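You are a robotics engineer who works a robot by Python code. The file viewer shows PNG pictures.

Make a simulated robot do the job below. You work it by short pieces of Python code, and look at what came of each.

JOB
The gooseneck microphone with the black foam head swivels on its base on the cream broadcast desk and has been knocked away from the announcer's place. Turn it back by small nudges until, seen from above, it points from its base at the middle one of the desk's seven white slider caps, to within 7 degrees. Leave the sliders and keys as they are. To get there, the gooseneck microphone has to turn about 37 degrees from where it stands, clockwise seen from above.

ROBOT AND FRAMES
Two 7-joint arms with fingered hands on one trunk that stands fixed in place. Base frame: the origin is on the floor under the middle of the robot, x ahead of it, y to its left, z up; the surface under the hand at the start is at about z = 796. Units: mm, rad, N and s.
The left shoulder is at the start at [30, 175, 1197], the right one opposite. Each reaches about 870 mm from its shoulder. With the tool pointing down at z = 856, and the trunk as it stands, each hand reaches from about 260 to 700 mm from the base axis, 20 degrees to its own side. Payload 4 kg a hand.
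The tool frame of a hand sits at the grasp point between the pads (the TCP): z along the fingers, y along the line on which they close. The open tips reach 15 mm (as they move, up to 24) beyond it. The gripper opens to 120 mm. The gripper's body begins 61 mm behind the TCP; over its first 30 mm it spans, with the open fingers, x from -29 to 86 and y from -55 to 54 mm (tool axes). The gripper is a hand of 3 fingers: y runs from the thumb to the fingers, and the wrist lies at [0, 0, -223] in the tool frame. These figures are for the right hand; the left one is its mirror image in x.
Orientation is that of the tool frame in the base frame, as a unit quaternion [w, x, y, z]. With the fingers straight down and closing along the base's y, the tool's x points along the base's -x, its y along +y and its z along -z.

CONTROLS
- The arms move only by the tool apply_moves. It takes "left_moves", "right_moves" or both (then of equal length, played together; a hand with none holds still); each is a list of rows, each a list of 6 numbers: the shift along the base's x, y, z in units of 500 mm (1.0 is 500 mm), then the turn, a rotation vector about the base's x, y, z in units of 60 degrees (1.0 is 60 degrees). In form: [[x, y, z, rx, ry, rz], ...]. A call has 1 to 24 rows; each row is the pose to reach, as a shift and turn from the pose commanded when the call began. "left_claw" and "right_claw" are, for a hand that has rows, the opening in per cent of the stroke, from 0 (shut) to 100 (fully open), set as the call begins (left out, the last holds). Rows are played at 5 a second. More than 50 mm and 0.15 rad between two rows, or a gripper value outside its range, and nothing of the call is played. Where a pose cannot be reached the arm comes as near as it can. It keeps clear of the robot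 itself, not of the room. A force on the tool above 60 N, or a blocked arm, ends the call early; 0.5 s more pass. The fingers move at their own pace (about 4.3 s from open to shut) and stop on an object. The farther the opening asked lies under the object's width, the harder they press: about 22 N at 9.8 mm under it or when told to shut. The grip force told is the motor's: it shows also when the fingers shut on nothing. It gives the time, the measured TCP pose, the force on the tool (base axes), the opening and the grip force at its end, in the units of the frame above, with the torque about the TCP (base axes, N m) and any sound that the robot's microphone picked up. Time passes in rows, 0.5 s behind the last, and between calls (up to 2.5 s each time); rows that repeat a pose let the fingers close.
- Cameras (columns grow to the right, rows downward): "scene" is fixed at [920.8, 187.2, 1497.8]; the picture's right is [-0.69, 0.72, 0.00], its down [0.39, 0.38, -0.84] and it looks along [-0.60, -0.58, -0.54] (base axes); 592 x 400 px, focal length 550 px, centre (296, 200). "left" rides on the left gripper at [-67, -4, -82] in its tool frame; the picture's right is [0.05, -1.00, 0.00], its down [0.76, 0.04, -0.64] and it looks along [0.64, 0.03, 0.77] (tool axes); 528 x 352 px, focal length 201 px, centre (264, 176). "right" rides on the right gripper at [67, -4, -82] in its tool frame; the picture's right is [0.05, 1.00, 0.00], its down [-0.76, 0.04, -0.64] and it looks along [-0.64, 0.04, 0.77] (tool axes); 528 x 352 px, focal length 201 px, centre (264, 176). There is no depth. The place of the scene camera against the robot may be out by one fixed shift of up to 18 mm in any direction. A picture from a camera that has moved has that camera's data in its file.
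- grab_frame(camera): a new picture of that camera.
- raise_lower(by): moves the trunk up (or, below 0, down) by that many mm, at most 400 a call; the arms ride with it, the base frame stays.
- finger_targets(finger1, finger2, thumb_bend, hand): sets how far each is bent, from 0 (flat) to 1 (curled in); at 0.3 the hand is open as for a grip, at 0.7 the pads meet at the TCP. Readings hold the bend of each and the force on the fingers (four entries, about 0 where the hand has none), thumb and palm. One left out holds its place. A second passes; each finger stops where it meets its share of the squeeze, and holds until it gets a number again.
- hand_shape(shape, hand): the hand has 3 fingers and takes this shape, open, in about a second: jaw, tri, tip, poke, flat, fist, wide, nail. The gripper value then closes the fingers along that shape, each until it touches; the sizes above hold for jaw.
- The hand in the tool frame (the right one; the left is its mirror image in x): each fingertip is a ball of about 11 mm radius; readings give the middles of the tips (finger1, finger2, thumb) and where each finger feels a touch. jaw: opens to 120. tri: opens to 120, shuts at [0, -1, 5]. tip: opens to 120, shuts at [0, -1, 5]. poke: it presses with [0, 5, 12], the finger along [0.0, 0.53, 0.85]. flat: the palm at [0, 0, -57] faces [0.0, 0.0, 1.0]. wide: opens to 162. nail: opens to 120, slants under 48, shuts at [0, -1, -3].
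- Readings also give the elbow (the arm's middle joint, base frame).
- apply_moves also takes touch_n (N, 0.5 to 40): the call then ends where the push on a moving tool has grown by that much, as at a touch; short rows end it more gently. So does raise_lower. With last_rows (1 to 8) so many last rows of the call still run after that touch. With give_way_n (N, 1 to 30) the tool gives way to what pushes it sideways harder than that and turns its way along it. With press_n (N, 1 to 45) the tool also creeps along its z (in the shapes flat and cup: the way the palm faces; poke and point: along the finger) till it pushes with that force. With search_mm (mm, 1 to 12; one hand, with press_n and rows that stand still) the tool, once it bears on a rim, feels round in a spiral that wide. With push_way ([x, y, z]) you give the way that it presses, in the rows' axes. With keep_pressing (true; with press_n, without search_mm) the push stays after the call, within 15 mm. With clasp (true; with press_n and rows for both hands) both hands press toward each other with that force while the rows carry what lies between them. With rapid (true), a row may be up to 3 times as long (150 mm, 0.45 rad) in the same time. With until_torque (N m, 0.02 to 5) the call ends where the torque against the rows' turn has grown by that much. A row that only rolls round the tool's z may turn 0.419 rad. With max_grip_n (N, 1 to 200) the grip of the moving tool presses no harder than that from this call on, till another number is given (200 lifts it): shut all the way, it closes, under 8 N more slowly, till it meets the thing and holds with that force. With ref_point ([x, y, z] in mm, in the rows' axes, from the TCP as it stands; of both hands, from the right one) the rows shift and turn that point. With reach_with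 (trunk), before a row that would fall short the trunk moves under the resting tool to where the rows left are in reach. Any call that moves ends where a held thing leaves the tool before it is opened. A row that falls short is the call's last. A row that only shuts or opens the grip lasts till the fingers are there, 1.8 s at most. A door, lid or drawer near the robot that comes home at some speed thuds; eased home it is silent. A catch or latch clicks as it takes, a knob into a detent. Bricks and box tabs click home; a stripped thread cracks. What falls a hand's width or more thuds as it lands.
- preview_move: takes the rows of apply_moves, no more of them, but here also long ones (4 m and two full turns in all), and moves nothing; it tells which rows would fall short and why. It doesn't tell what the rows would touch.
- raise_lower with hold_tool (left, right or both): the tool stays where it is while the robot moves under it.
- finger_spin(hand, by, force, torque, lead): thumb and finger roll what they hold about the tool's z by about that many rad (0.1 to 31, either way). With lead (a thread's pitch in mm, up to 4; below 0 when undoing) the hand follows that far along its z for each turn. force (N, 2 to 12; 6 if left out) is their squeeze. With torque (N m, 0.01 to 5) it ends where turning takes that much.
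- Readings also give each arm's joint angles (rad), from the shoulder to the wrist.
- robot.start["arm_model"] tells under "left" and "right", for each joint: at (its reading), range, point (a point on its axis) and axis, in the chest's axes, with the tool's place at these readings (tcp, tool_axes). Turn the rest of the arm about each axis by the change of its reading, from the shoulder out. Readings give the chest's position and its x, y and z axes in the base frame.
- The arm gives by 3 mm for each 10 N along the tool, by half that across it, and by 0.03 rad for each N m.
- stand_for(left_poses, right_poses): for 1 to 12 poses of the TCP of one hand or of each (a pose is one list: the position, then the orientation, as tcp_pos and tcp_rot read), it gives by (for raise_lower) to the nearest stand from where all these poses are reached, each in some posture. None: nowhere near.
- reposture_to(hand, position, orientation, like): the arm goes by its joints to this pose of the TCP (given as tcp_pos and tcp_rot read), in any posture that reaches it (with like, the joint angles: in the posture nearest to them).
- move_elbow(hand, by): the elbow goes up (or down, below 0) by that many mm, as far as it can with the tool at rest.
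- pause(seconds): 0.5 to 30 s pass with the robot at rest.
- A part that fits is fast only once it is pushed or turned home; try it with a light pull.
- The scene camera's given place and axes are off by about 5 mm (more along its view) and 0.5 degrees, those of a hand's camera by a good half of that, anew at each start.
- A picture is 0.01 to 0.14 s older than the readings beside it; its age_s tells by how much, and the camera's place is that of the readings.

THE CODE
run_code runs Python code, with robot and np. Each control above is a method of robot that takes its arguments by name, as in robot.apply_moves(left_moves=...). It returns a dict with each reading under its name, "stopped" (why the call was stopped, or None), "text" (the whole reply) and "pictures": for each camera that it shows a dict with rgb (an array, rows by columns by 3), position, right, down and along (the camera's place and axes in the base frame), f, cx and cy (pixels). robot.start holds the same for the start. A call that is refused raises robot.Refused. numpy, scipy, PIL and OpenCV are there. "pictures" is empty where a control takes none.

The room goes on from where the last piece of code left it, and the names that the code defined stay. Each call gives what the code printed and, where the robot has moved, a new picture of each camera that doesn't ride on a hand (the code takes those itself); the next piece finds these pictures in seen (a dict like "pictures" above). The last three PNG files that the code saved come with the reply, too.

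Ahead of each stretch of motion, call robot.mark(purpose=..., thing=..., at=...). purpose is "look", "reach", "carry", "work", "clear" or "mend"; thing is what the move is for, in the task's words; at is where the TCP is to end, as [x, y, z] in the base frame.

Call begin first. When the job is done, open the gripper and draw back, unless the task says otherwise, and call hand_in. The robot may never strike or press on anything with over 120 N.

Request:
begin()

```text
The code runs in /workdir/runs/start0.
time_s: 0.0
left_tcp_pos: [447.1, 26.2, 1187.0]
left_tcp_rot: [0.0, -0.001, 1.0, 0.001]
left_contact_force: [0.3, -0.3, 0.4]
left_torque: [0.03, 0.0, -0.05]
left_gripper_width: 119.8
left_gripper_force: 0.1
left_shape: jaw
left_bend: [0.3, 0.3, 0.3]
left_finger forces: [0.0, 0.0, 0.0, 0.0, 0.0, 0.1]
left_fingertips: [[-15.6, 71.4, 5.1], [14.7, 70.8, 5.5], [-0.1, -72.6, 3.3]]
left_joint angles: [-0.564, 0.485, -0.127, 1.637, -0.276, 1.192, 2.142]
left_elbow: [190.0, 179.8, 1492.3]
right_tcp_pos: [414.0, -433.2, 1199.3]
right_tcp_rot: [-0.001, 0.0, 1.0, 0.001]
right_contact_force: [-1.0, 0.4, -0.2]
right_torque: [0.01, -0.01, 0.0]
right_gripper_width: 120.1
right_gripper_force: 0.1
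right_shape: jaw
right_bend: [0.3, 0.3, 0.3]
right_finger forces: [0.1, 0.0, 0.0, 0.0, 0.0, 0.1]
right_fingertips: [[15.4, 70.2, 5.0], [-15.2, 70.1, 5.1], [0.4, -71.7, 3.1]]
right_joint angles: [0.517, 0.225, 0.136, 1.518, -0.368, 1.283, -1.873]
right_elbow: [125.6, -329.5, 1479.4]
trunk travel left (down, up): [-259.0, 281.0]
chest position: [0.2, -1.0, 1197.6]
chest axes: [[1.0, 0.0004, -0.0003], [-0.0004, 1.0, 0.0], [0.0003, 0.0, 1.0]]
at 0 s; pictures: scene
```

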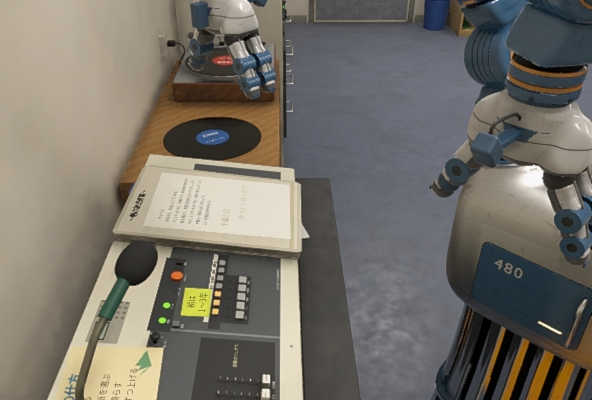

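```python
from PIL import Image
print(robot.start.keys())
P={}
for c in ['scene','left','right']:
    r=robot.grab_frame(camera=c)
    p=r['pictures'][c]; P[c]=p
    print(c,{k:v for k,v in p.items() if k!='rgb'})
    im=Image.fromarray(p['rgb']); im.resize((im.width*2,im.height*2),Image.LANCZOS).save(f'{c}0.png')
print(robot.start['arm_model'])
```

```text
dict_keys(['stopped', 'text', 'time_s', 'left_tcp_pos', 'left_tcp_rot', 'left_contact_force', 'left_torque', 'left_gripper_width', 'left_gripper_force', 'left_shape', 'left_bend', 'left_finger forces', 'left_fingertips', 'left_joint angles', 'left_elbow', 'right_tcp_pos', 'right_tcp_rot', 'right_contact_force', 'right_torque', 'right_gripper_width', 'right_gripper_force', 'right_shape', 'right_bend', 'right_finger forces', 'right_fingertips', 'right_joint angles', 'right_elbow', 'trunk travel left (down, up)', 'chest position', 'chest axes', 'pictures', 'arm_model'])
scene {'position': array([ 920.8,  187.2, 1497.8]), 'right': array([-0.6936,  0.7204,  0.    ]), 'down': array([ 0.391 ,  0.3765, -0.8399]), 'along': array([-0.605 , -0.5825, -0.5428]), 'f': 549.5, 'cx': 296.0, 'cy': 200.0, 'age_s': 0.016}
left {'position': array([ 514.2,   21.9, 1268.5]), 'right': array([-5.280e-02, -9.986e-01, -2.000e-04]), 'down': array([-0.7636,  0.0402,  0.6445]), 'along': array([-0.6436,  0.0341, -0.7647]), 'f': 201.4, 'cx': 264.0, 'cy': 176.0, 'age_s': 0.03}
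right {'position': array([ 347.2, -436.3, 1283. ]), 'right': array([-0.055 ,  0.9985,  0.    ]), 'down': array([0.7652, 0.0422, 0.6425]), 'along': array([ 0.6415,  0.0355, -0.7663]), 'f': 201.4, 'cx': 264.0, 'cy': 176.0, 'age_s': 0.021}
{'left': {'at': [-0.56426, 0.4845, -0.12706, 1.63677, -0.27524, 1.19206, 2.14239], 'range': [[-2.25147, 2.25147], [-1.46608, 2.05949], [-2.56563, 2.56563], [0.03491, 2.56563], [-2.86234, 2.86234], [-2.00713, 2.00713], [-3.00197, 3.00197]], 'point': [[29.6, 120.2, -150.1], [29.6, 175.0, 0.2], [68.9, 182.0, 91.7], [189.6, 180.2, 294.2], [282.5, 132.1, 290.1], [445.9, 27.2, 213.0], [445.9, 27.2, 143.0]], 'axis': [[-0.0003, 0.3429, 0.9394], [0.5349, 0.7937, -0.2896], [-0.3932, -0.0695, -0.9168], [0.4358, 0.8639, -0.2524], [-0.782, 0.5023, 0.3691], [0.5406, 0.8413, 0.0003], [-0.0007, 0.0001, 1.0]], 'slides': [False, False, False, False, False, False, False], 'tcp': [446.0, 27.2, -9.6], 'tool_axes': [[-1.0, -0.0004, -0.0007], [-0.0004, 1.0, -0.0001], [0.0007, -0.0001, -1.0]]}, 'right': {'at': [0.51662, 0.22427, 0.13683, 1.51826, -0.36914, 1.28334, -1.87187], 'range': [[-2.25147, 2.25147], [-1.46608, 2.05949], [-2.56563, 2.56563], [0.03491, 2.56563], [-2.86234, 2.86234], [-2.00713, 2.00713], [-3.00197, 3.00197]], 'point': [[29.6, -120.1, -150.1], [29.6, -175.0, 0.2], [48.9, -218.6, 87.9], [126.5, -330.0, 280.6], [221.8, -373.1, 285.0], [413.2, -432.4, 225.9], [413.2, -432.4, 155.9]], 'axis': [[0.0003, 0.3429, -0.9394], [0.4939, 0.8168, 0.2983], [0.1931, -0.4375, 0.8782], [0.3737, 0.8604, 0.3465], [0.9161, -0.2839, -0.283], [0.2961, 0.9551, 0.0005], [0.0006, 0.0004, -1.0]], 'slides': [False, False, False, False, False, False, False], 'tcp': [413.3, -432.3, 3.3], 'tool_axes': [[-1.0, -0.0004, -0.0006], [-0.0004, 1.0, 0.0004], [0.0006, 0.0004, -1.0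]]}}
at 0 s; pictures: scene0.png, left0.png, right0.png
```

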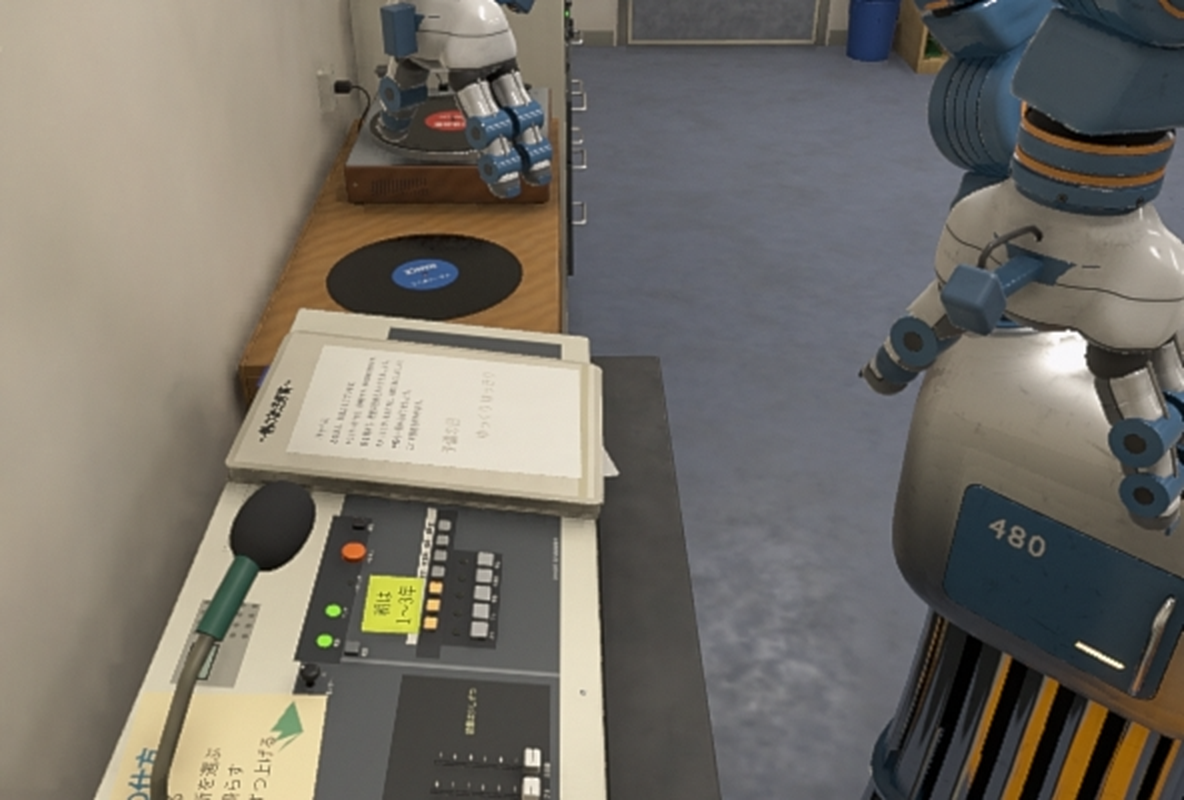

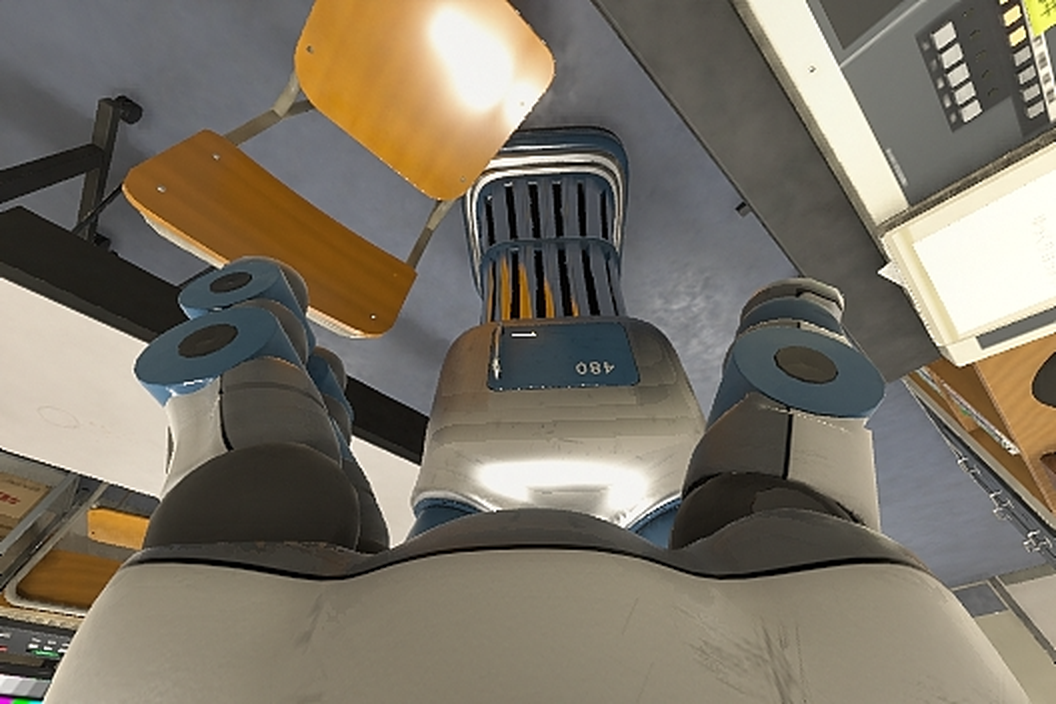

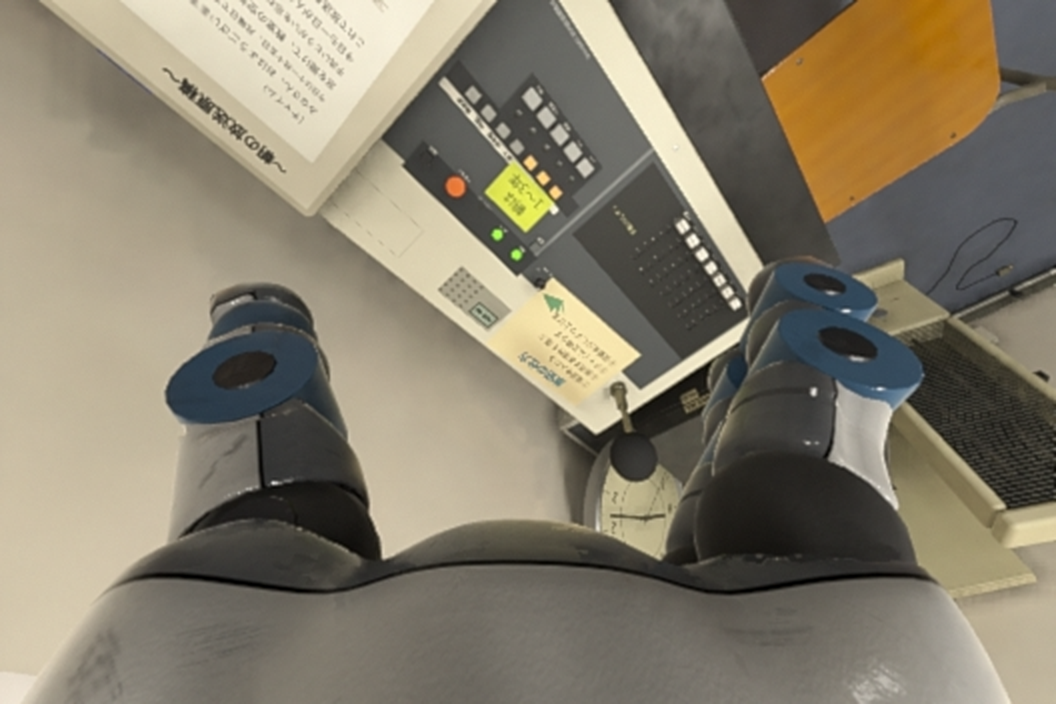

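```python
from PIL import ImageDraw
def crop(p,box,s,name,grid=10):
    im=Image.fromarray(p['rgb']).crop(box); im=im.resize((im.width*s,im.height*s),Image.BICUBIC)
    d=ImageDraw.Draw(im)
    for x in range((box[0]//grid+1)*grid,box[2],grid):
        X=(x-box[0])*s; d.line([(X,0),(X,8)],fill=(255,0,0)); d.text((X+2,8),str(x),fill=(255,0,0))
    for y in range((box[1]//grid+1)*grid,box[3],grid):
        Y=(y-box[1])*s; d.line([(0,Y),(8,Y)],fill=(255,0,0)); d.text((10,Y-4),str(y),fill=(255,0,0))
    im.save(name)
crop(P['right'],(210,70,390,250),6,'a.png')
crop(P['scene'],(50,230,300,400),5,'b.png')
```

```text
at 0 s; pictures: a.png, b.png
```

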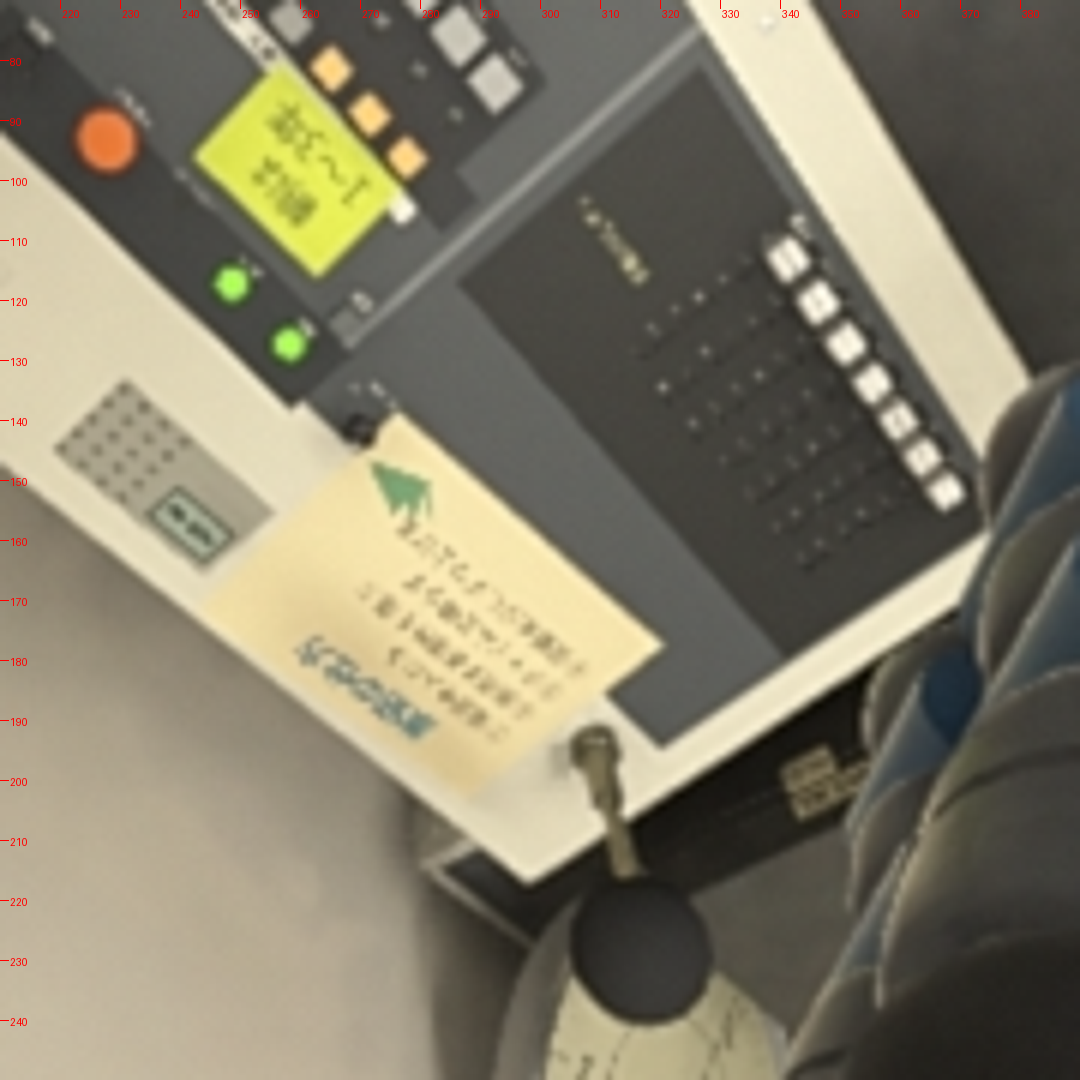

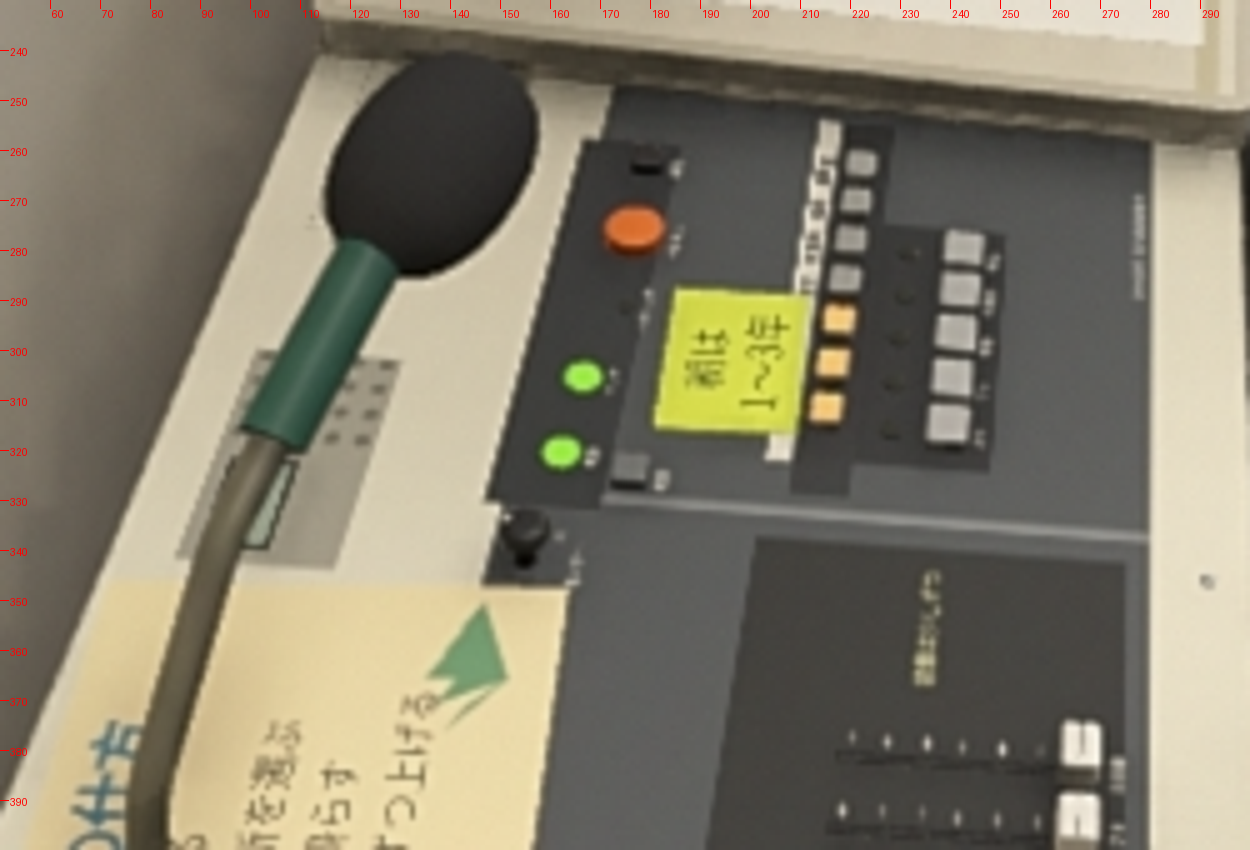

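```python
def ray(p,uv):
    d=p['along']+p['right']*(uv[0]-p['cx'])/p['f']+p['down']*(uv[1]-p['cy'])/p['f']
    return np.array(p['position'],float),d/np.linalg.norm(d)
def proj(p,X):
    v=np.array(X,float)-p['position']; z=v@p['along']
    return np.array([p['cx']+p['f']*(v@p['right'])/z,p['cy']+p['f']*(v@p['down'])/z])
def tri(obs):
    A=np.zeros((3,3));b=np.zeros(3);R=[ray(p,uv) for p,uv in obs]
    for o,d in R:
        M=np.eye(3)-np.outer(d,d);A+=M;b+=M@o
    X=np.linalg.solve(A,b)
    return X,[round(float(np.linalg.norm(np.cross(X-o,d))),1) for o,d in R]
ra=lambda x,y:(210+x/6,70+y/6)
sc=lambda x,y:(50+x/5,230+y/5)
F={'orange':(ra(107,139),sc(634,228)),'g1':(ra(232,283),sc(583,377)),'g2':(ra(289,344),sc(562,452)),
'k1':(ra(331,68),sc(839,318)),'k2':(ra(369,114),sc(833,362)),'k3':(ra(407,158),sc(826,407)),
'cap1':(ra(787,258),sc(1081,742)),'cap2':(ra(817,301),sc(1078,817)),'screw':(ra(767,22),sc(1208,581)),
'panelc':(ra(457,284),sc(756,536)),'panelc2':(ra(702,66),sc(1126,562)),'paperc':(ra(398,411),sc(568,590)),
'note1':(ra(194,156),sc(676,288)),'note2':(ra(317,277),sc(653,428)),'gr':(ra(126,379),sc(401,361)),'gr2':(ra(274,513),sc(334,569)),
'head':(ra(642,951),sc(432,165))}
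X0={}
for k,(a,b) in F.items():
    X,e=tri([(P['right'],a),(P['scene'],b)]);X0[k]=X;print(k,X.round(1),e)
```

```text
orange [ 504.2 -514.1  818.8] [7.1, 7.1]
g1 [ 560.7 -467.3  813. ] [7.0, 7.0]
g2 [ 586.7 -442.8  812.3] [6.8, 6.8]
k1 [ 476.3 -430.8  809.7] [5.8, 5.8]
k2 [ 491.8 -415.4  808.7] [5.7, 5.7]
k3 [ 507.5 -399.6  808.4] [5.9, 5.9]
cap1 [ 540.7 -237.1  800.1] [4.4, 4.4]
cap2 [ 559.5 -218.2  798.4] [4.7, 4.7]
screw [ 456.2 -265.2  783.9] [3.8, 3.8]
panelc [ 559.4 -373.3  803.3] [6.0, 6.0]
panelc2 [ 472.2 -287.6  788.6] [4.4, 4.4]
paperc [ 618.8 -393.3  808. ] [7.1, 7.1]
note1 [ 510.1 -481.8  813.4] [6.6, 6.6]
note2 [ 557.  -432.3  810.2] [6.5, 6.5]
gr [ 604.2 -512.5  819.3] [7.8, 7.8]
gr2 [ 670.7 -446.9  817. ] [7.2, 7.2]
head [ 670.1 -322.  1055.5] [7.4, 7.4]
at 0 s; pictures: none, as the robot has not moved
```

```python
crop(P['left'],(360,0,528,190),6,'a.png')
crop(P['right'],(170,0,370,130),6,'b.png')
crop(P['scene'],(100,140,350,300),5,'c.png')
```

```text
at 0 s; pictures: a.png, b.png, c.png
```

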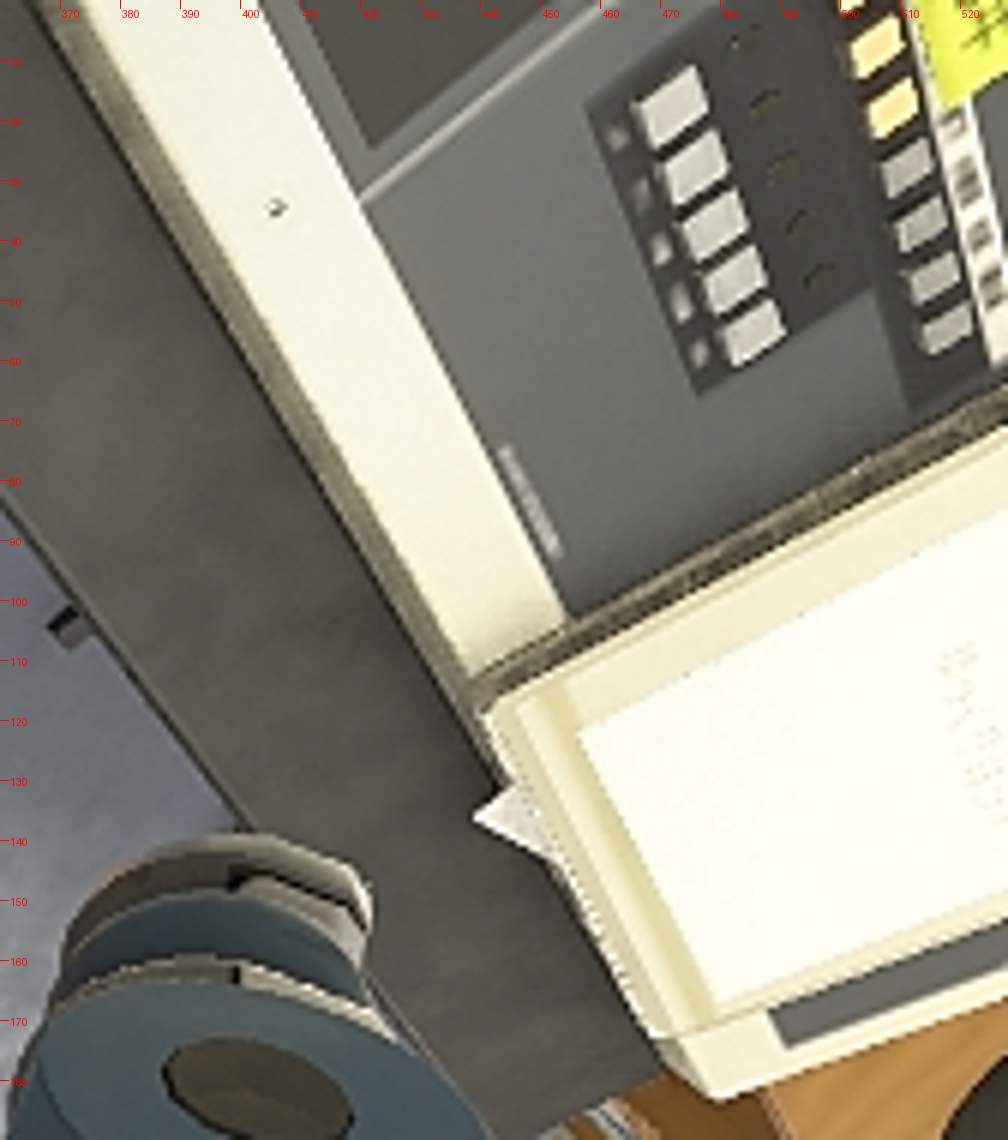

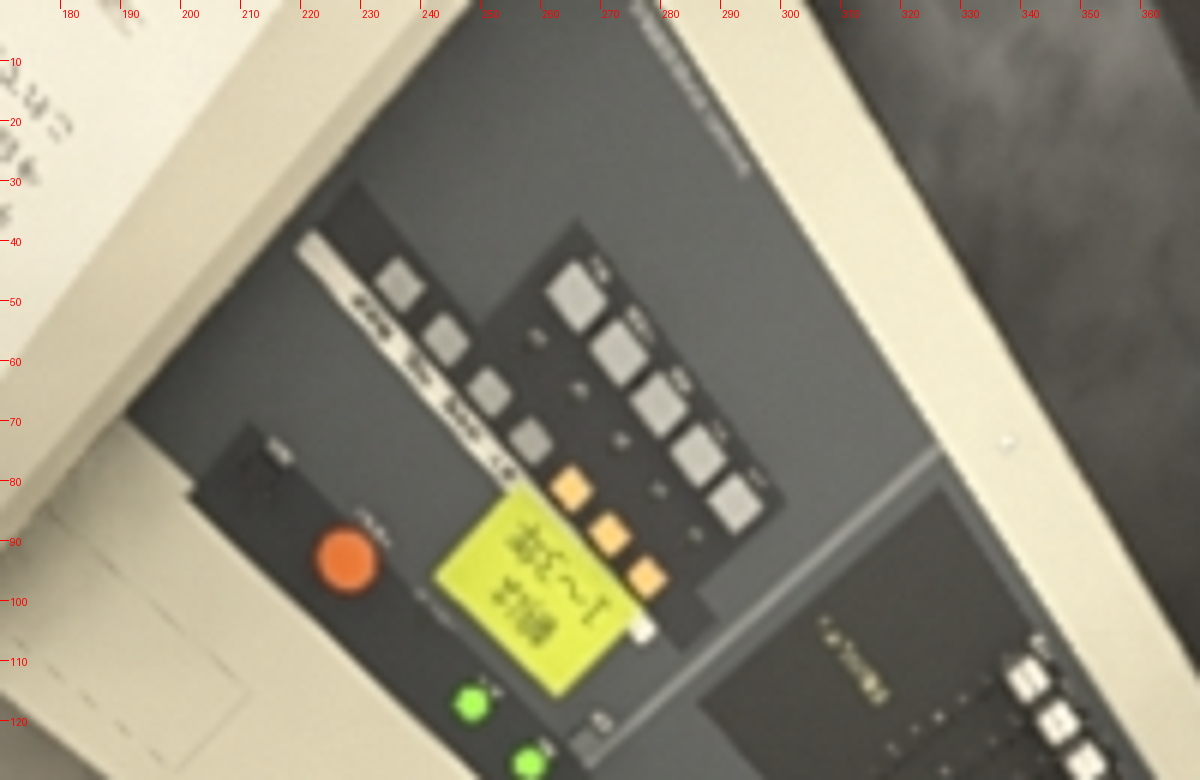

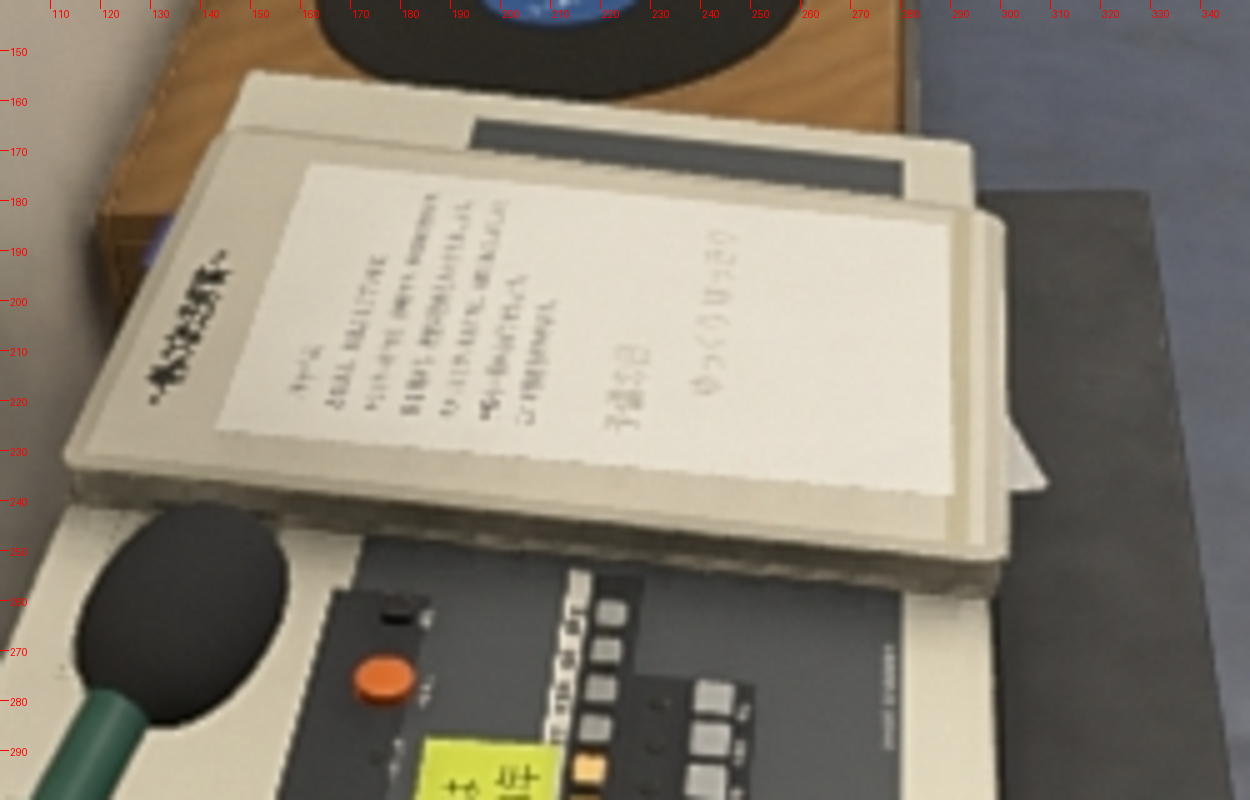

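```python
from scipy.optimize import least_squares
from scipy.spatial.transform import Rotation as Rot
la=lambda x,y:(360+x/6,y/6)
rb=lambda x,y:(170+x/6,y/6)
s2=lambda x,y:(100+x/5,140+y/5)
O={k:{'right':a,'scene':b} for k,(a,b) in F.items()}
O['screw']['left']=la(277,208);O['panelc2']['left']=la(372,149)
O['k1']['left']=la(893,107);O['k2']['left']=la(877,48)
for i,(l,r,s) in enumerate([((671,107),(736,504),(948,423)),((695,168),(699,456),(952,377)),((715,225),(660,405),(956,331)),((734,281),(619,352),(960,288)),((752,333),(576,297),(964,246))]):
    O[f'K{i}']={'left':la(*l),'right':rb(*r),'scene':sc(*s)}
for i,(l,r,s) in enumerate([((907,168),(531,440),(846,277)),((920,224),(489,391),(851,238)),((932,278),(446,339),(856,199)),((945,329),(399,284),(861,162))]):
    O[f'G{i}']={'left':la(*l),'right':rb(*r),'scene':sc(*s)}
O['tip']={'left':la(472,818),'scene':s2(1050,488)}
O['pc']={'left':la(580,737),'scene':s2(952,495)}
O['pc2']={'left':la(719,1005),'scene':s2(949,226)}
O['gc']={'left':la(786,1050),'scene':s2(904,161)}
def adj(p,x):
    q=dict(p);R=Rot.from_rotvec(x[3:6]).as_matrix()
    q['position']=p['position']+x[:3]
    for k in['right','down','along']:q[k]=R@p[k]
    return q
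def BA(P,O,sig):
    cams=list(sig);keys=[k for k in O if len(O[k])>1]
    x0=np.concatenate([np.zeros(6*len(cams))]+[tri([(P[c],uv) for c,uv in O[k].items()])[0] for k in keys])
    def f(x):
        Q={c:adj(P[c],x[6*i:6*i+6]) for i,c in enumerate(cams)};r=[]
        for i,c in enumerate(cams):
            r+=list(x[6*i:6*i+3]/sig[c][0])+list(x[6*i+3:6*i+6]/sig[c][1])
        for j,k in enumerate(keys):
            X=x[6*len(cams)+3*j:][:3]
            for c,uv in O[k].items(): r+=list((proj(Q[c],X)-uv)/0.4)
        return np.array(r)
    s=least_squares(f,x0,loss='soft_l1',x_scale='jac');x=s.x
    Q={c:adj(P[c],x[6*i:6*i+6]) for i,c in enumerate(cams)}
    for i,c in enumerate(cams):print(c,x[6*i:6*i+3].round(1),np.degrees(x[6*i+3:6*i+6]).round(2))
    print('rms',np.sqrt(np.mean(s.fun**2)))
    return Q,{k:x[6*len(cams)+3*j:][:3] for j,k in enumerate(keys)}
sig={'scene':(10,0.007),'left':(2.5,0.004),'right':(2.5,0.004)}
Q,X=BA(P,O,sig)
for k in X:print(k,X[k].round(1))
pl=np.array([X[k] for k in['screw','panelc','panelc2','paperc','note1','note2','gr','gr2']])
co=np.linalg.lstsq(np.c_[pl[:,:2],np.ones(len(pl))],pl[:,2],rcond=None)[0];print(co,np.c_[pl[:,:2],np.ones(len(pl))]@co-pl[:,2])
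def onplane(p,uv,h=0):
    o,d=ray(p,uv);n=np.array([-co[0],-co[1],1]);t=(co[2]+h-n@o)/(n@d);return o+t*d
hc=X['cap1'][2]-co@[*X['cap1'][:2],1];print(hc)
cap4=onplane(Q['right'],ra(873,383),hc);print('cap4',cap4)
for h in (0,5,10):
    B=onplane(Q['right'],ra(595,748),h);print('base',B)
    a=lambda v:np.degrees(np.arctan2(v[1],v[0]))
    print(a(X['head']-B),a(cap4-B),np.linalg.norm((X['head']-B)[:2]))
```

```text
scene [-10.3  -5.6 -16.1] [ 0.4   0.02 -0.01]
left [0.2 1.3 1.3] [-0.14 -0.03  0.11]
right [ 0.3 -0.9 -0.6] [-0.02  0.02 -0.15]
rms 0.30957927222632303
orange [ 502.4 -512.2  807.4]
g1 [ 559.1 -464.5  803.6]
g2 [ 585.  -439.7  803.7]
k1 [ 475.1 -428.   798.9]
k2 [ 490.4 -412.6  798.7]
k3 [ 506.3 -396.6  798.6]
cap1 [ 540.1 -233.3  793.7]
cap2 [ 558.8 -214.6  792.7]
screw [ 456.  -261.5  776.1]
panelc [ 558.2 -369.8  795. ]
panelc2 [ 471.4 -284.   780.2]
paperc [ 617.1 -390.1  800.6]
note1 [ 508.4 -479.4  802.6]
note2 [ 555.5 -429.2  801.1]
gr [ 602.  -509.7  810.4]
gr2 [ 668.  -443.4  809.7]
head [ 669.3 -317.9 1049.2]
K0 [ 478.5 -364.7  793. ]
K1 [ 462.5 -381.   793.2]
K2 [ 446.3 -397.2  793.4]
K3 [ 430.1 -413.5  793.3]
K4 [ 414.1 -429.5  793.5]
G0 [ 459.3 -443.5  798.8]
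G1 [ 443.9 -459.   798.3]
G2 [ 428.4 -474.3  798.4]
G3 [ 412.9 -490.1  798.2]
tip [ 223.  -434.4  785.9]
pc [ 267.  -448.8  798.4]
pc2 [ 118.9 -595.7  799.7]
gc [  68.9 -676.5  780.8]
[ 6.86328021e-02 -9.98768520e-02  7.19365326e+02] [ 0.6559894  -0.37821841 -0.13840647  0.06987742 -0.43425655 -0.73461498
  1.18175347 -0.22212388]
13.987824964726201
cap4 [ 596.29153087 -176.563873    791.91295377]
base [ 823.52044465 -259.59673111  801.81354636]
-159.28852695017073 159.92693726635486 164.85020081976936
base [ 818.71649369 -261.38890039  806.66283397]
-159.28040966642357 159.12491501105964 159.72289284566648
base [ 813.91254272 -263.18106966  811.51212158]
-159.2717539481638 158.29652758750385 154.59558829006488
at 0 s; pictures: none, as the robot has not moved
```

```python
B=np.array([818,-262,807.5]);H=X['head'].copy()
az0=np.radians(a(H-B))%(2*np.pi);er=np.array([np.cos(az0),np.sin(az0),0]);n=np.array([-er[1],er[0],0])
for nm,uv in [('headc',(432,165)),('barrel top',(368,255)),('barrel low',(274,432)),('neck',(215,560)),('neck',(160,740)),('neck',(148,845))]:
    o,d=ray(Q['scene'],sc(*uv));t=(B-o)@n/(d@n);Y=o+t*d;print(nm,Y.round(0),'r',((Y-B)@er).round(0),'mm/px',round(t/550,2))
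print('head diam',141/6/201.4*((H-Q['right']['position'])@Q['right']['along']))
def q2R(q):return Rot.from_quat([q[1],q[2],q[3],q[0]])
def R2q(R):
    q=R.as_quat();return [q[3],q[0],q[1],q[2]]
p0=np.array(robot.start['right_tcp_pos']);R0=q2R(robot.start['right_tcp_rot'])
for tilt in (15,25):
    rv=np.array([0,-tilt/60,0])
    rows=[list((np.array(t)-p0)/500)+list(rv) for t in [(688,-375,1052),(682,-351,1052),(657,-297,1052),(656,-238,1052)]]
    print(tilt,robot.preview_move(right_moves=rows)['text'])
```

```text
headc [ 669. -318. 1049.] r 159.0 mm/px 1.28
barrel top [ 694. -309. 1042.] r 132.0 mm/px 1.26
barrel low [ 732. -295. 1020.] r 92.0 mm/px 1.25
neck [ 755. -286. 1003.] r 67.0 mm/px 1.25
neck [ 781. -276.  971.] r 40.0 mm/px 1.27
neck [ 791. -272.  948.] r 29.0 mm/px 1.29
head diam 45.40544353035831
15 every row is in reach
right fingertips at the last pose, as now bent (base frame): [[643.0, -167.0, 1044.0], [671.0, -167.0, 1052.0], [657.0, -309.0, 1050.0]]
25 every row is in reach
right fingertips at the last pose, as now bent (base frame): [[644.0, -167.0, 1042.0], [671.0, -167.0, 1055.0], [657.0, -309.0, 1050.0]]
at 0 s; pictures: scene
```

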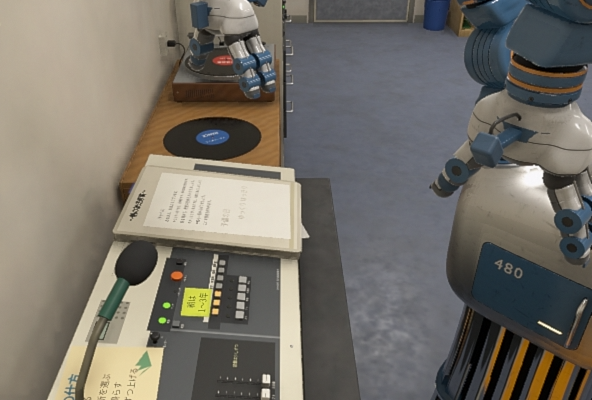

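```python
robot.mark(purpose="reach",thing="gooseneck microphone",at=[686,-375,1052])
r=robot.hand_shape(shape='poke',hand='right');print(r['text'])
p=robot.grab_frame(camera='right')['pictures']['right'];P1=p
Image.fromarray(p['rgb']).resize((1056,704),Image.LANCZOS).save('a.png')
s=robot.grab_frame(camera='scene')['pictures']['scene'];crop(s,(160,0,310,120),6,'b.png')
```

```text
time_s: 1.6
left_tcp_pos: [447.1, 26.2, 1187.0]
left_tcp_rot: [0.0, -0.001, 1.0, 0.001]
left_contact_force: [-0.5, -0.7, 0.0]
left_torque: [0.01, 0.03, 0.0]
left_gripper_width: 119.8
left_gripper_force: 0.1
left_shape: jaw
left_bend: [0.3, 0.3, 0.3]
left_finger forces: [0.0, 0.0, 0.0, 0.0, 0.0, 0.0]
left_fingertips: [[-15.6, 71.4, 5.1], [14.7, 70.8, 5.5], [-0.1, -72.6, 3.3]]
left_joint angles: [-0.564, 0.485, -0.127, 1.637, -0.276, 1.192, 2.142]
left_elbow: [190.0, 179.8, 1492.3]
right_tcp_pos: [414.0, -433.3, 1199.3]
right_tcp_rot: [-0.001, 0.0, 1.0, 0.001]
right_contact_force: [0.0, 0.0, 1.0]
right_torque: [0.01, -0.04, 0.03]
right_gripper_width: 0.0
right_gripper_force: 0.1
right_shape: poke
right_bend: [0.78, 0.78, 0.7]
right_finger forces: [0.0, 0.0, 0.1, 0.1, 0.0, 0.0]
right_fingertips: [[14.6, 26.2, -15.8], [-14.9, 25.7, -16.0], [0.2, 1.0, 0.5]]
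right_joint angles: [0.517, 0.225, 0.136, 1.518, -0.368, 1.283, -1.873]
right_elbow: [125.6, -329.5, 1479.4]
trunk travel left (down, up): [-259.0, 281.0]
chest position: [0.2, -1.0, 1197.6]
chest axes: [[1.0, 0.0004, -0.0003], [-0.0004, 1.0, 0.0], [0.0003, 0.0, 1.0]]
at 2 s; pictures: scene, a.png, b.png
```

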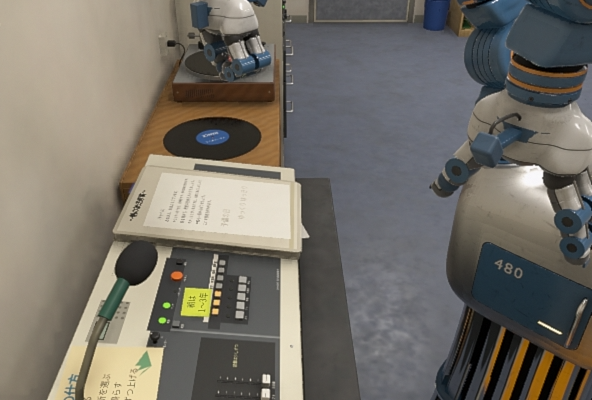

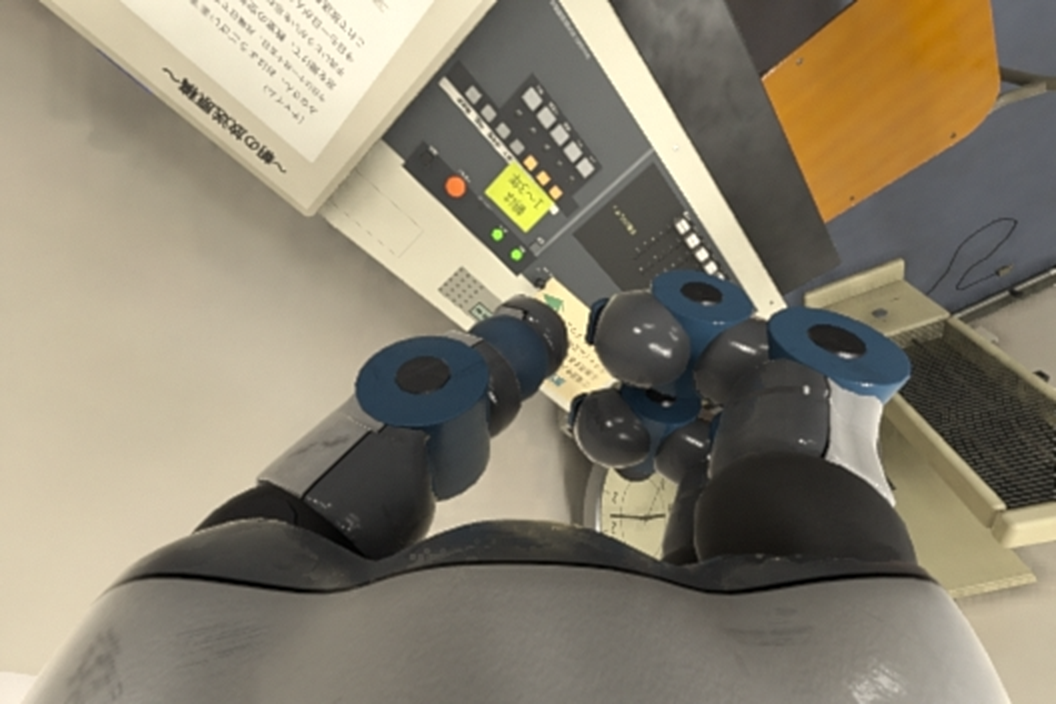

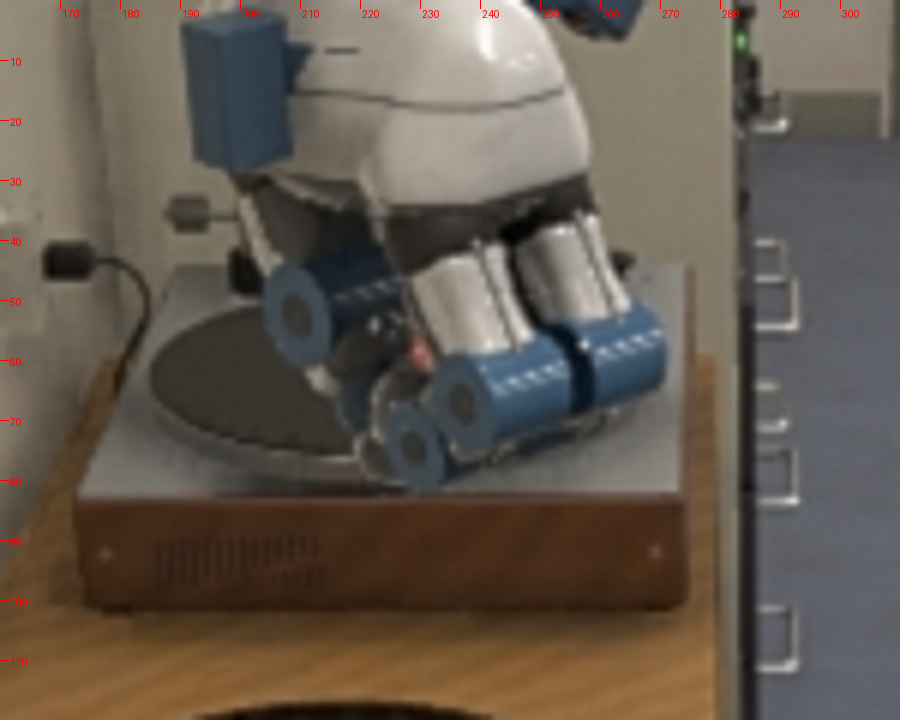

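```python
print('desk back corner',onplane(Q['right'],ra(528,884)))
def toolR(azd,taud):
    az,t=np.radians([azd,taud]);h=np.array([np.cos(az),np.sin(az),0]);up=np.array([0,0,1.])
    z=h*np.sin(t)-up*np.cos(t);y=h*np.cos(t)+up*np.sin(t)
    return Rot.from_matrix(np.c_[np.cross(y,z),y,z])
def frame(azd):
    az=np.radians(azd);e=np.array([np.cos(az),np.sin(az),0]);return e,np.array([e[1],-e[0],0])  # radial, clockwise tangent
def headpts(azd):
    e,m=frame(azd);c=np.r_[B[:2],1049]+159*e;el=np.radians(18);ax=e*np.cos(el)+np.array([0,0,np.sin(el)]);w=np.cross(ax,m)
    g=np.random.default_rng(0).normal(size=(3000,3));g/=np.linalg.norm(g,axis=1)[:,None]
    return c+np.outer(g[:,0]*32,ax)+np.outer(g[:,1]*23,m)+np.outer(g[:,2]*23,w)
sph={'tip':([0,1,.5],11),'thj':([0,-22,-33],16),'f1':([15,26,-16],11),'f1d':([15,38,-8],12),'f1k':([15,55,-26],15),'cam':([67,-4,-82],28)}
def clear(p,R,hp):return {k:round(float(np.min(np.linalg.norm(hp-(p+R.apply(c)),axis=1))-rr)) for k,(c,rr) in sph.items()}
def tippos(azd,gap=0):
    e,m=frame(azd);return np.r_[B[:2],1049]+159*e-(34+gap)*m
for tau in (55,65,75):
    R=toolR(45,tau)
    for azd in (200.7,180,160):print(tau,azd,clear(tippos(azd),R,headpts(azd)))
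R1=toolR(45,65);pre=tippos(200.7,20);rv=(R1*R0.inv()).as_rotvec();print(pre,rv,np.linalg.norm(rv))
hp=headpts(200.7)
for s in np.linspace(.6,1,9):print(round(s,2),clear(p0+(pre-p0)*s,Rot.from_rotvec(rv*s)*R0,hp))
rows=[list((pre-p0)*s/500)+list(rv*s/np.radians(60)) for s in np.linspace(0,1,13)[1:]]+[list((tippos(z)-p0)/500)+list(rv/np.radians(60)) for z in (200,190,180,170,160)]
print(robot.preview_move(right_moves=rows)['text'])
```

```text
desk back corner [ 933.13415919 -281.0521688   811.47954431]
55 200.7 {'tip': 0, 'thj': 20, 'f1': 2, 'f1d': 4, 'f1k': 24, 'cam': 41}
55 180 {'tip': -1, 'thj': 28, 'f1': 3, 'f1d': 2, 'f1k': 23, 'cam': 53}
55 160 {'tip': -1, 'thj': 33, 'f1': 6, 'f1d': 2, 'f1k': 24, 'cam': 64}
65 200.7 {'tip': 0, 'thj': 21, 'f1': 3, 'f1d': 6, 'f1k': 25, 'cam': 42}
65 180 {'tip': -1, 'thj': 28, 'f1': 6, 'f1d': 6, 'f1k': 27, 'cam': 54}
65 160 {'tip': -1, 'thj': 32, 'f1': 10, 'f1d': 7, 'f1k': 29, 'cam': 66}
75 200.7 {'tip': 0, 'thj': 21, 'f1': 4, 'f1d': 8, 'f1k': 27, 'cam': 43}
75 180 {'tip': 0, 'thj': 28, 'f1': 9, 'f1d': 9, 'f1k': 30, 'cam': 56}
75 160 {'tip': -1, 'thj': 32, 'f1': 13, 'f1d': 11, 'f1k': 33, 'cam': 68}
[ 688.35204066 -368.71647783 1049.        ] [ 1.07050592 -0.44539111 -0.69909277] 1.3539153831433568
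0.6 {'tip': 90, 'thj': 124, 'f1': 105, 'f1d': 96, 'f1k': 110, 'cam': 173}
0.65 {'tip': 76, 'thj': 110, 'f1': 91, 'f1d': 82, 'f1k': 98, 'cam': 157}
0.7 {'tip': 63, 'thj': 97, 'f1': 77, 'f1d': 69, 'f1k': 86, 'cam': 141}
0.75 {'tip': 50, 'thj': 84, 'f1': 63, 'f1d': 56, 'f1k': 74, 'cam': 125}
0.8 {'tip': 39, 'thj': 72, 'f1': 51, 'f1d': 44, 'f1k': 64, 'cam': 109}
0.85 {'tip': 29, 'thj': 61, 'f1': 40, 'f1d': 34, 'f1k': 54, 'cam': 93}
0.9 {'tip': 23, 'thj': 51, 'f1': 30, 'f1d': 26, 'f1k': 46, 'cam': 77}
0.95 {'tip': 19, 'thj': 44, 'f1': 22, 'f1d': 20, 'f1k': 39, 'cam': 61}
1.0 {'tip': 20, 'thj': 39, 'f1': 18, 'f1d': 17, 'f1k': 34, 'cam': 45}
every row is in reach
right fingertips at the last pose, as now bent (base frame): [[644.0, -231.0, 1080.0], [665.0, -252.0, 1080.0], [658.0, -238.0, 1051.0]]
at 2 s; pictures: scene
```

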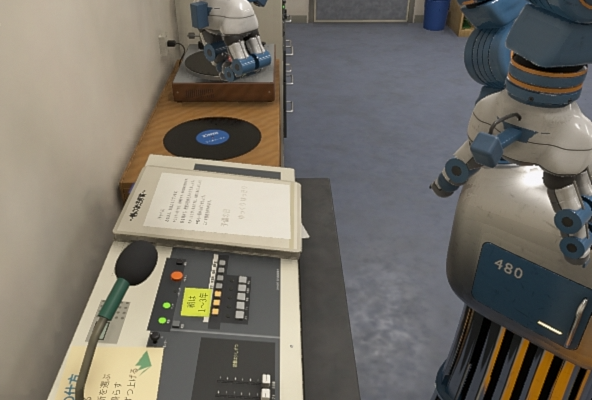

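```python
R1=toolR(47,70);rv=(R1*R0.inv()).as_rotvec()
ss=(1-np.cos(np.linspace(0,np.pi,19)[1:]))/2
rows=[list((pre-p0)*s/500)+list(rv*s/np.radians(60)) for s in ss]
pv=robot.preview_move(right_moves=rows)['text'];print(pv)
def show(r):
    print({k:r[k] for k in ['stopped','time_s','right_tcp_pos','right_tcp_rot','right_contact_force','right_finger forces','right_elbow','right_joint angles','chest position']})
    print([l for l in r['text'].split('\n') if not l.startswith(('left_','right_','chest','trunk','time')) or 'touch' in l])
if 'every row is in reach' in pv:
    robot.mark(purpose="reach",thing="gooseneck microphone",at=[float(v) for v in pre])
    r=robot.apply_moves(right_moves=rows);show(r);cmd=pre.copy()
    P2=robot.grab_frame(camera='right')['pictures']['right']
    im=Image.fromarray(P2['rgb']).resize((1056,704),Image.LANCZOS);d=ImageDraw.Draw(im)
    for Y in (B,H,cap4):
        u=proj(P2,Y)*2;print(u/2);d.ellipse([u[0]-3,u[1]-3,u[0]+3,u[1]+3],outline=(255,0,0))
    im.save('a.png')
```

```text
every row is in reach
right fingertips at the last pose, as now bent (base frame): [[673.0, -362.0, 1080.0], [695.0, -383.0, 1079.0], [689.0, -367.0, 1051.0]]
{'stopped': None, 'time_s': 5.7, 'right_tcp_pos': [687.9, -367.1, 1048.2], 'right_tcp_rot': [0.212, 0.301, 0.763, 0.532], 'right_contact_force': [-0.6, 0.0, 0.2], 'right_finger forces': [0.1, 0.0, 0.1, 0.0, 0.0, 0.1], 'right_elbow': [273.0, -402.7, 1218.1], 'right_joint angles': [0.754, 1.173, 0.473, 0.735, 0.586, 1.051, -1.84], 'chest position': [0.3, -1.1, 1197.6]}
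["right joints allow a turn about the tool's z of: [4.887, -1.222]"]
[148.06212211  77.92870221]
[287.60758569  66.05740845]
[-176.34698754 -393.79679422]
at 6 s; pictures: scene, a.png
```

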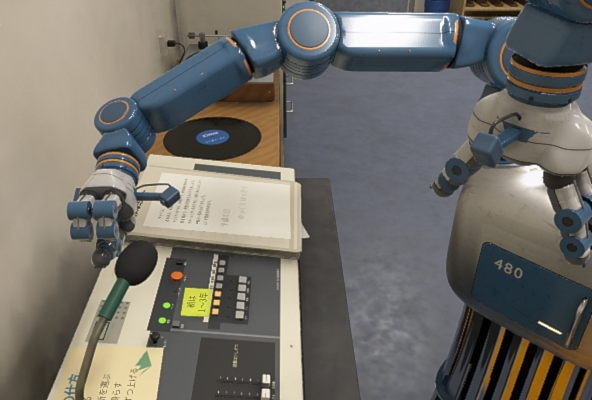

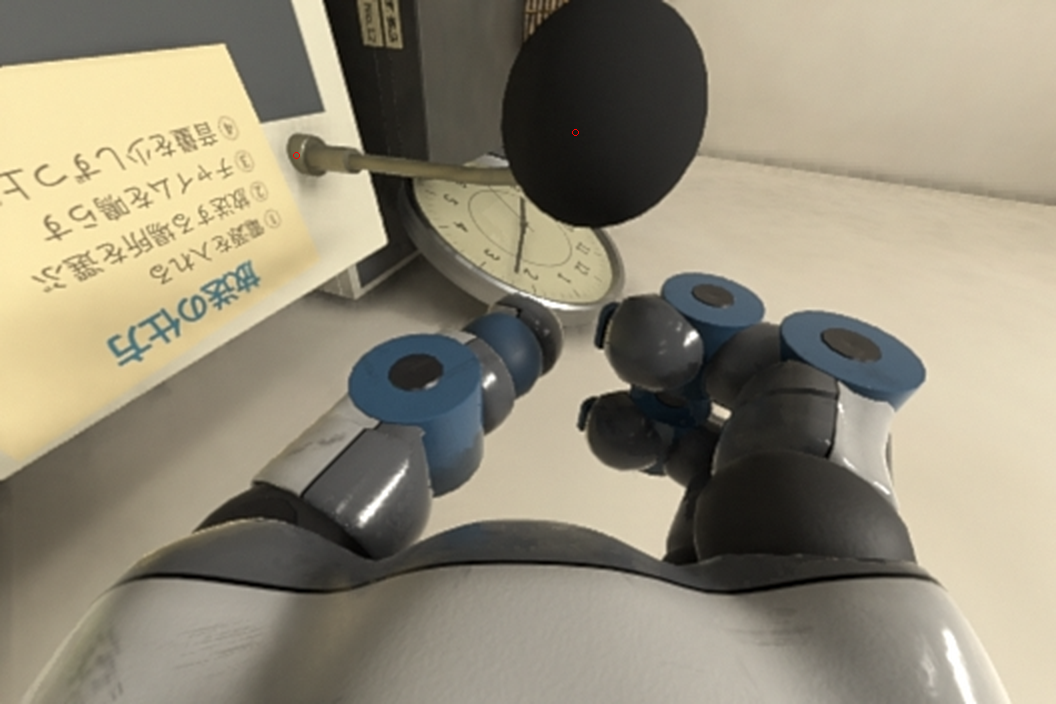

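```python
S2=seen['scene']
crop(P2,(100,10,270,130),7,'a.png')
crop(P['right'],(285,170,345,250),14,'b.png',5)
```

```text
at 6 s; pictures: a.png, b.png
```

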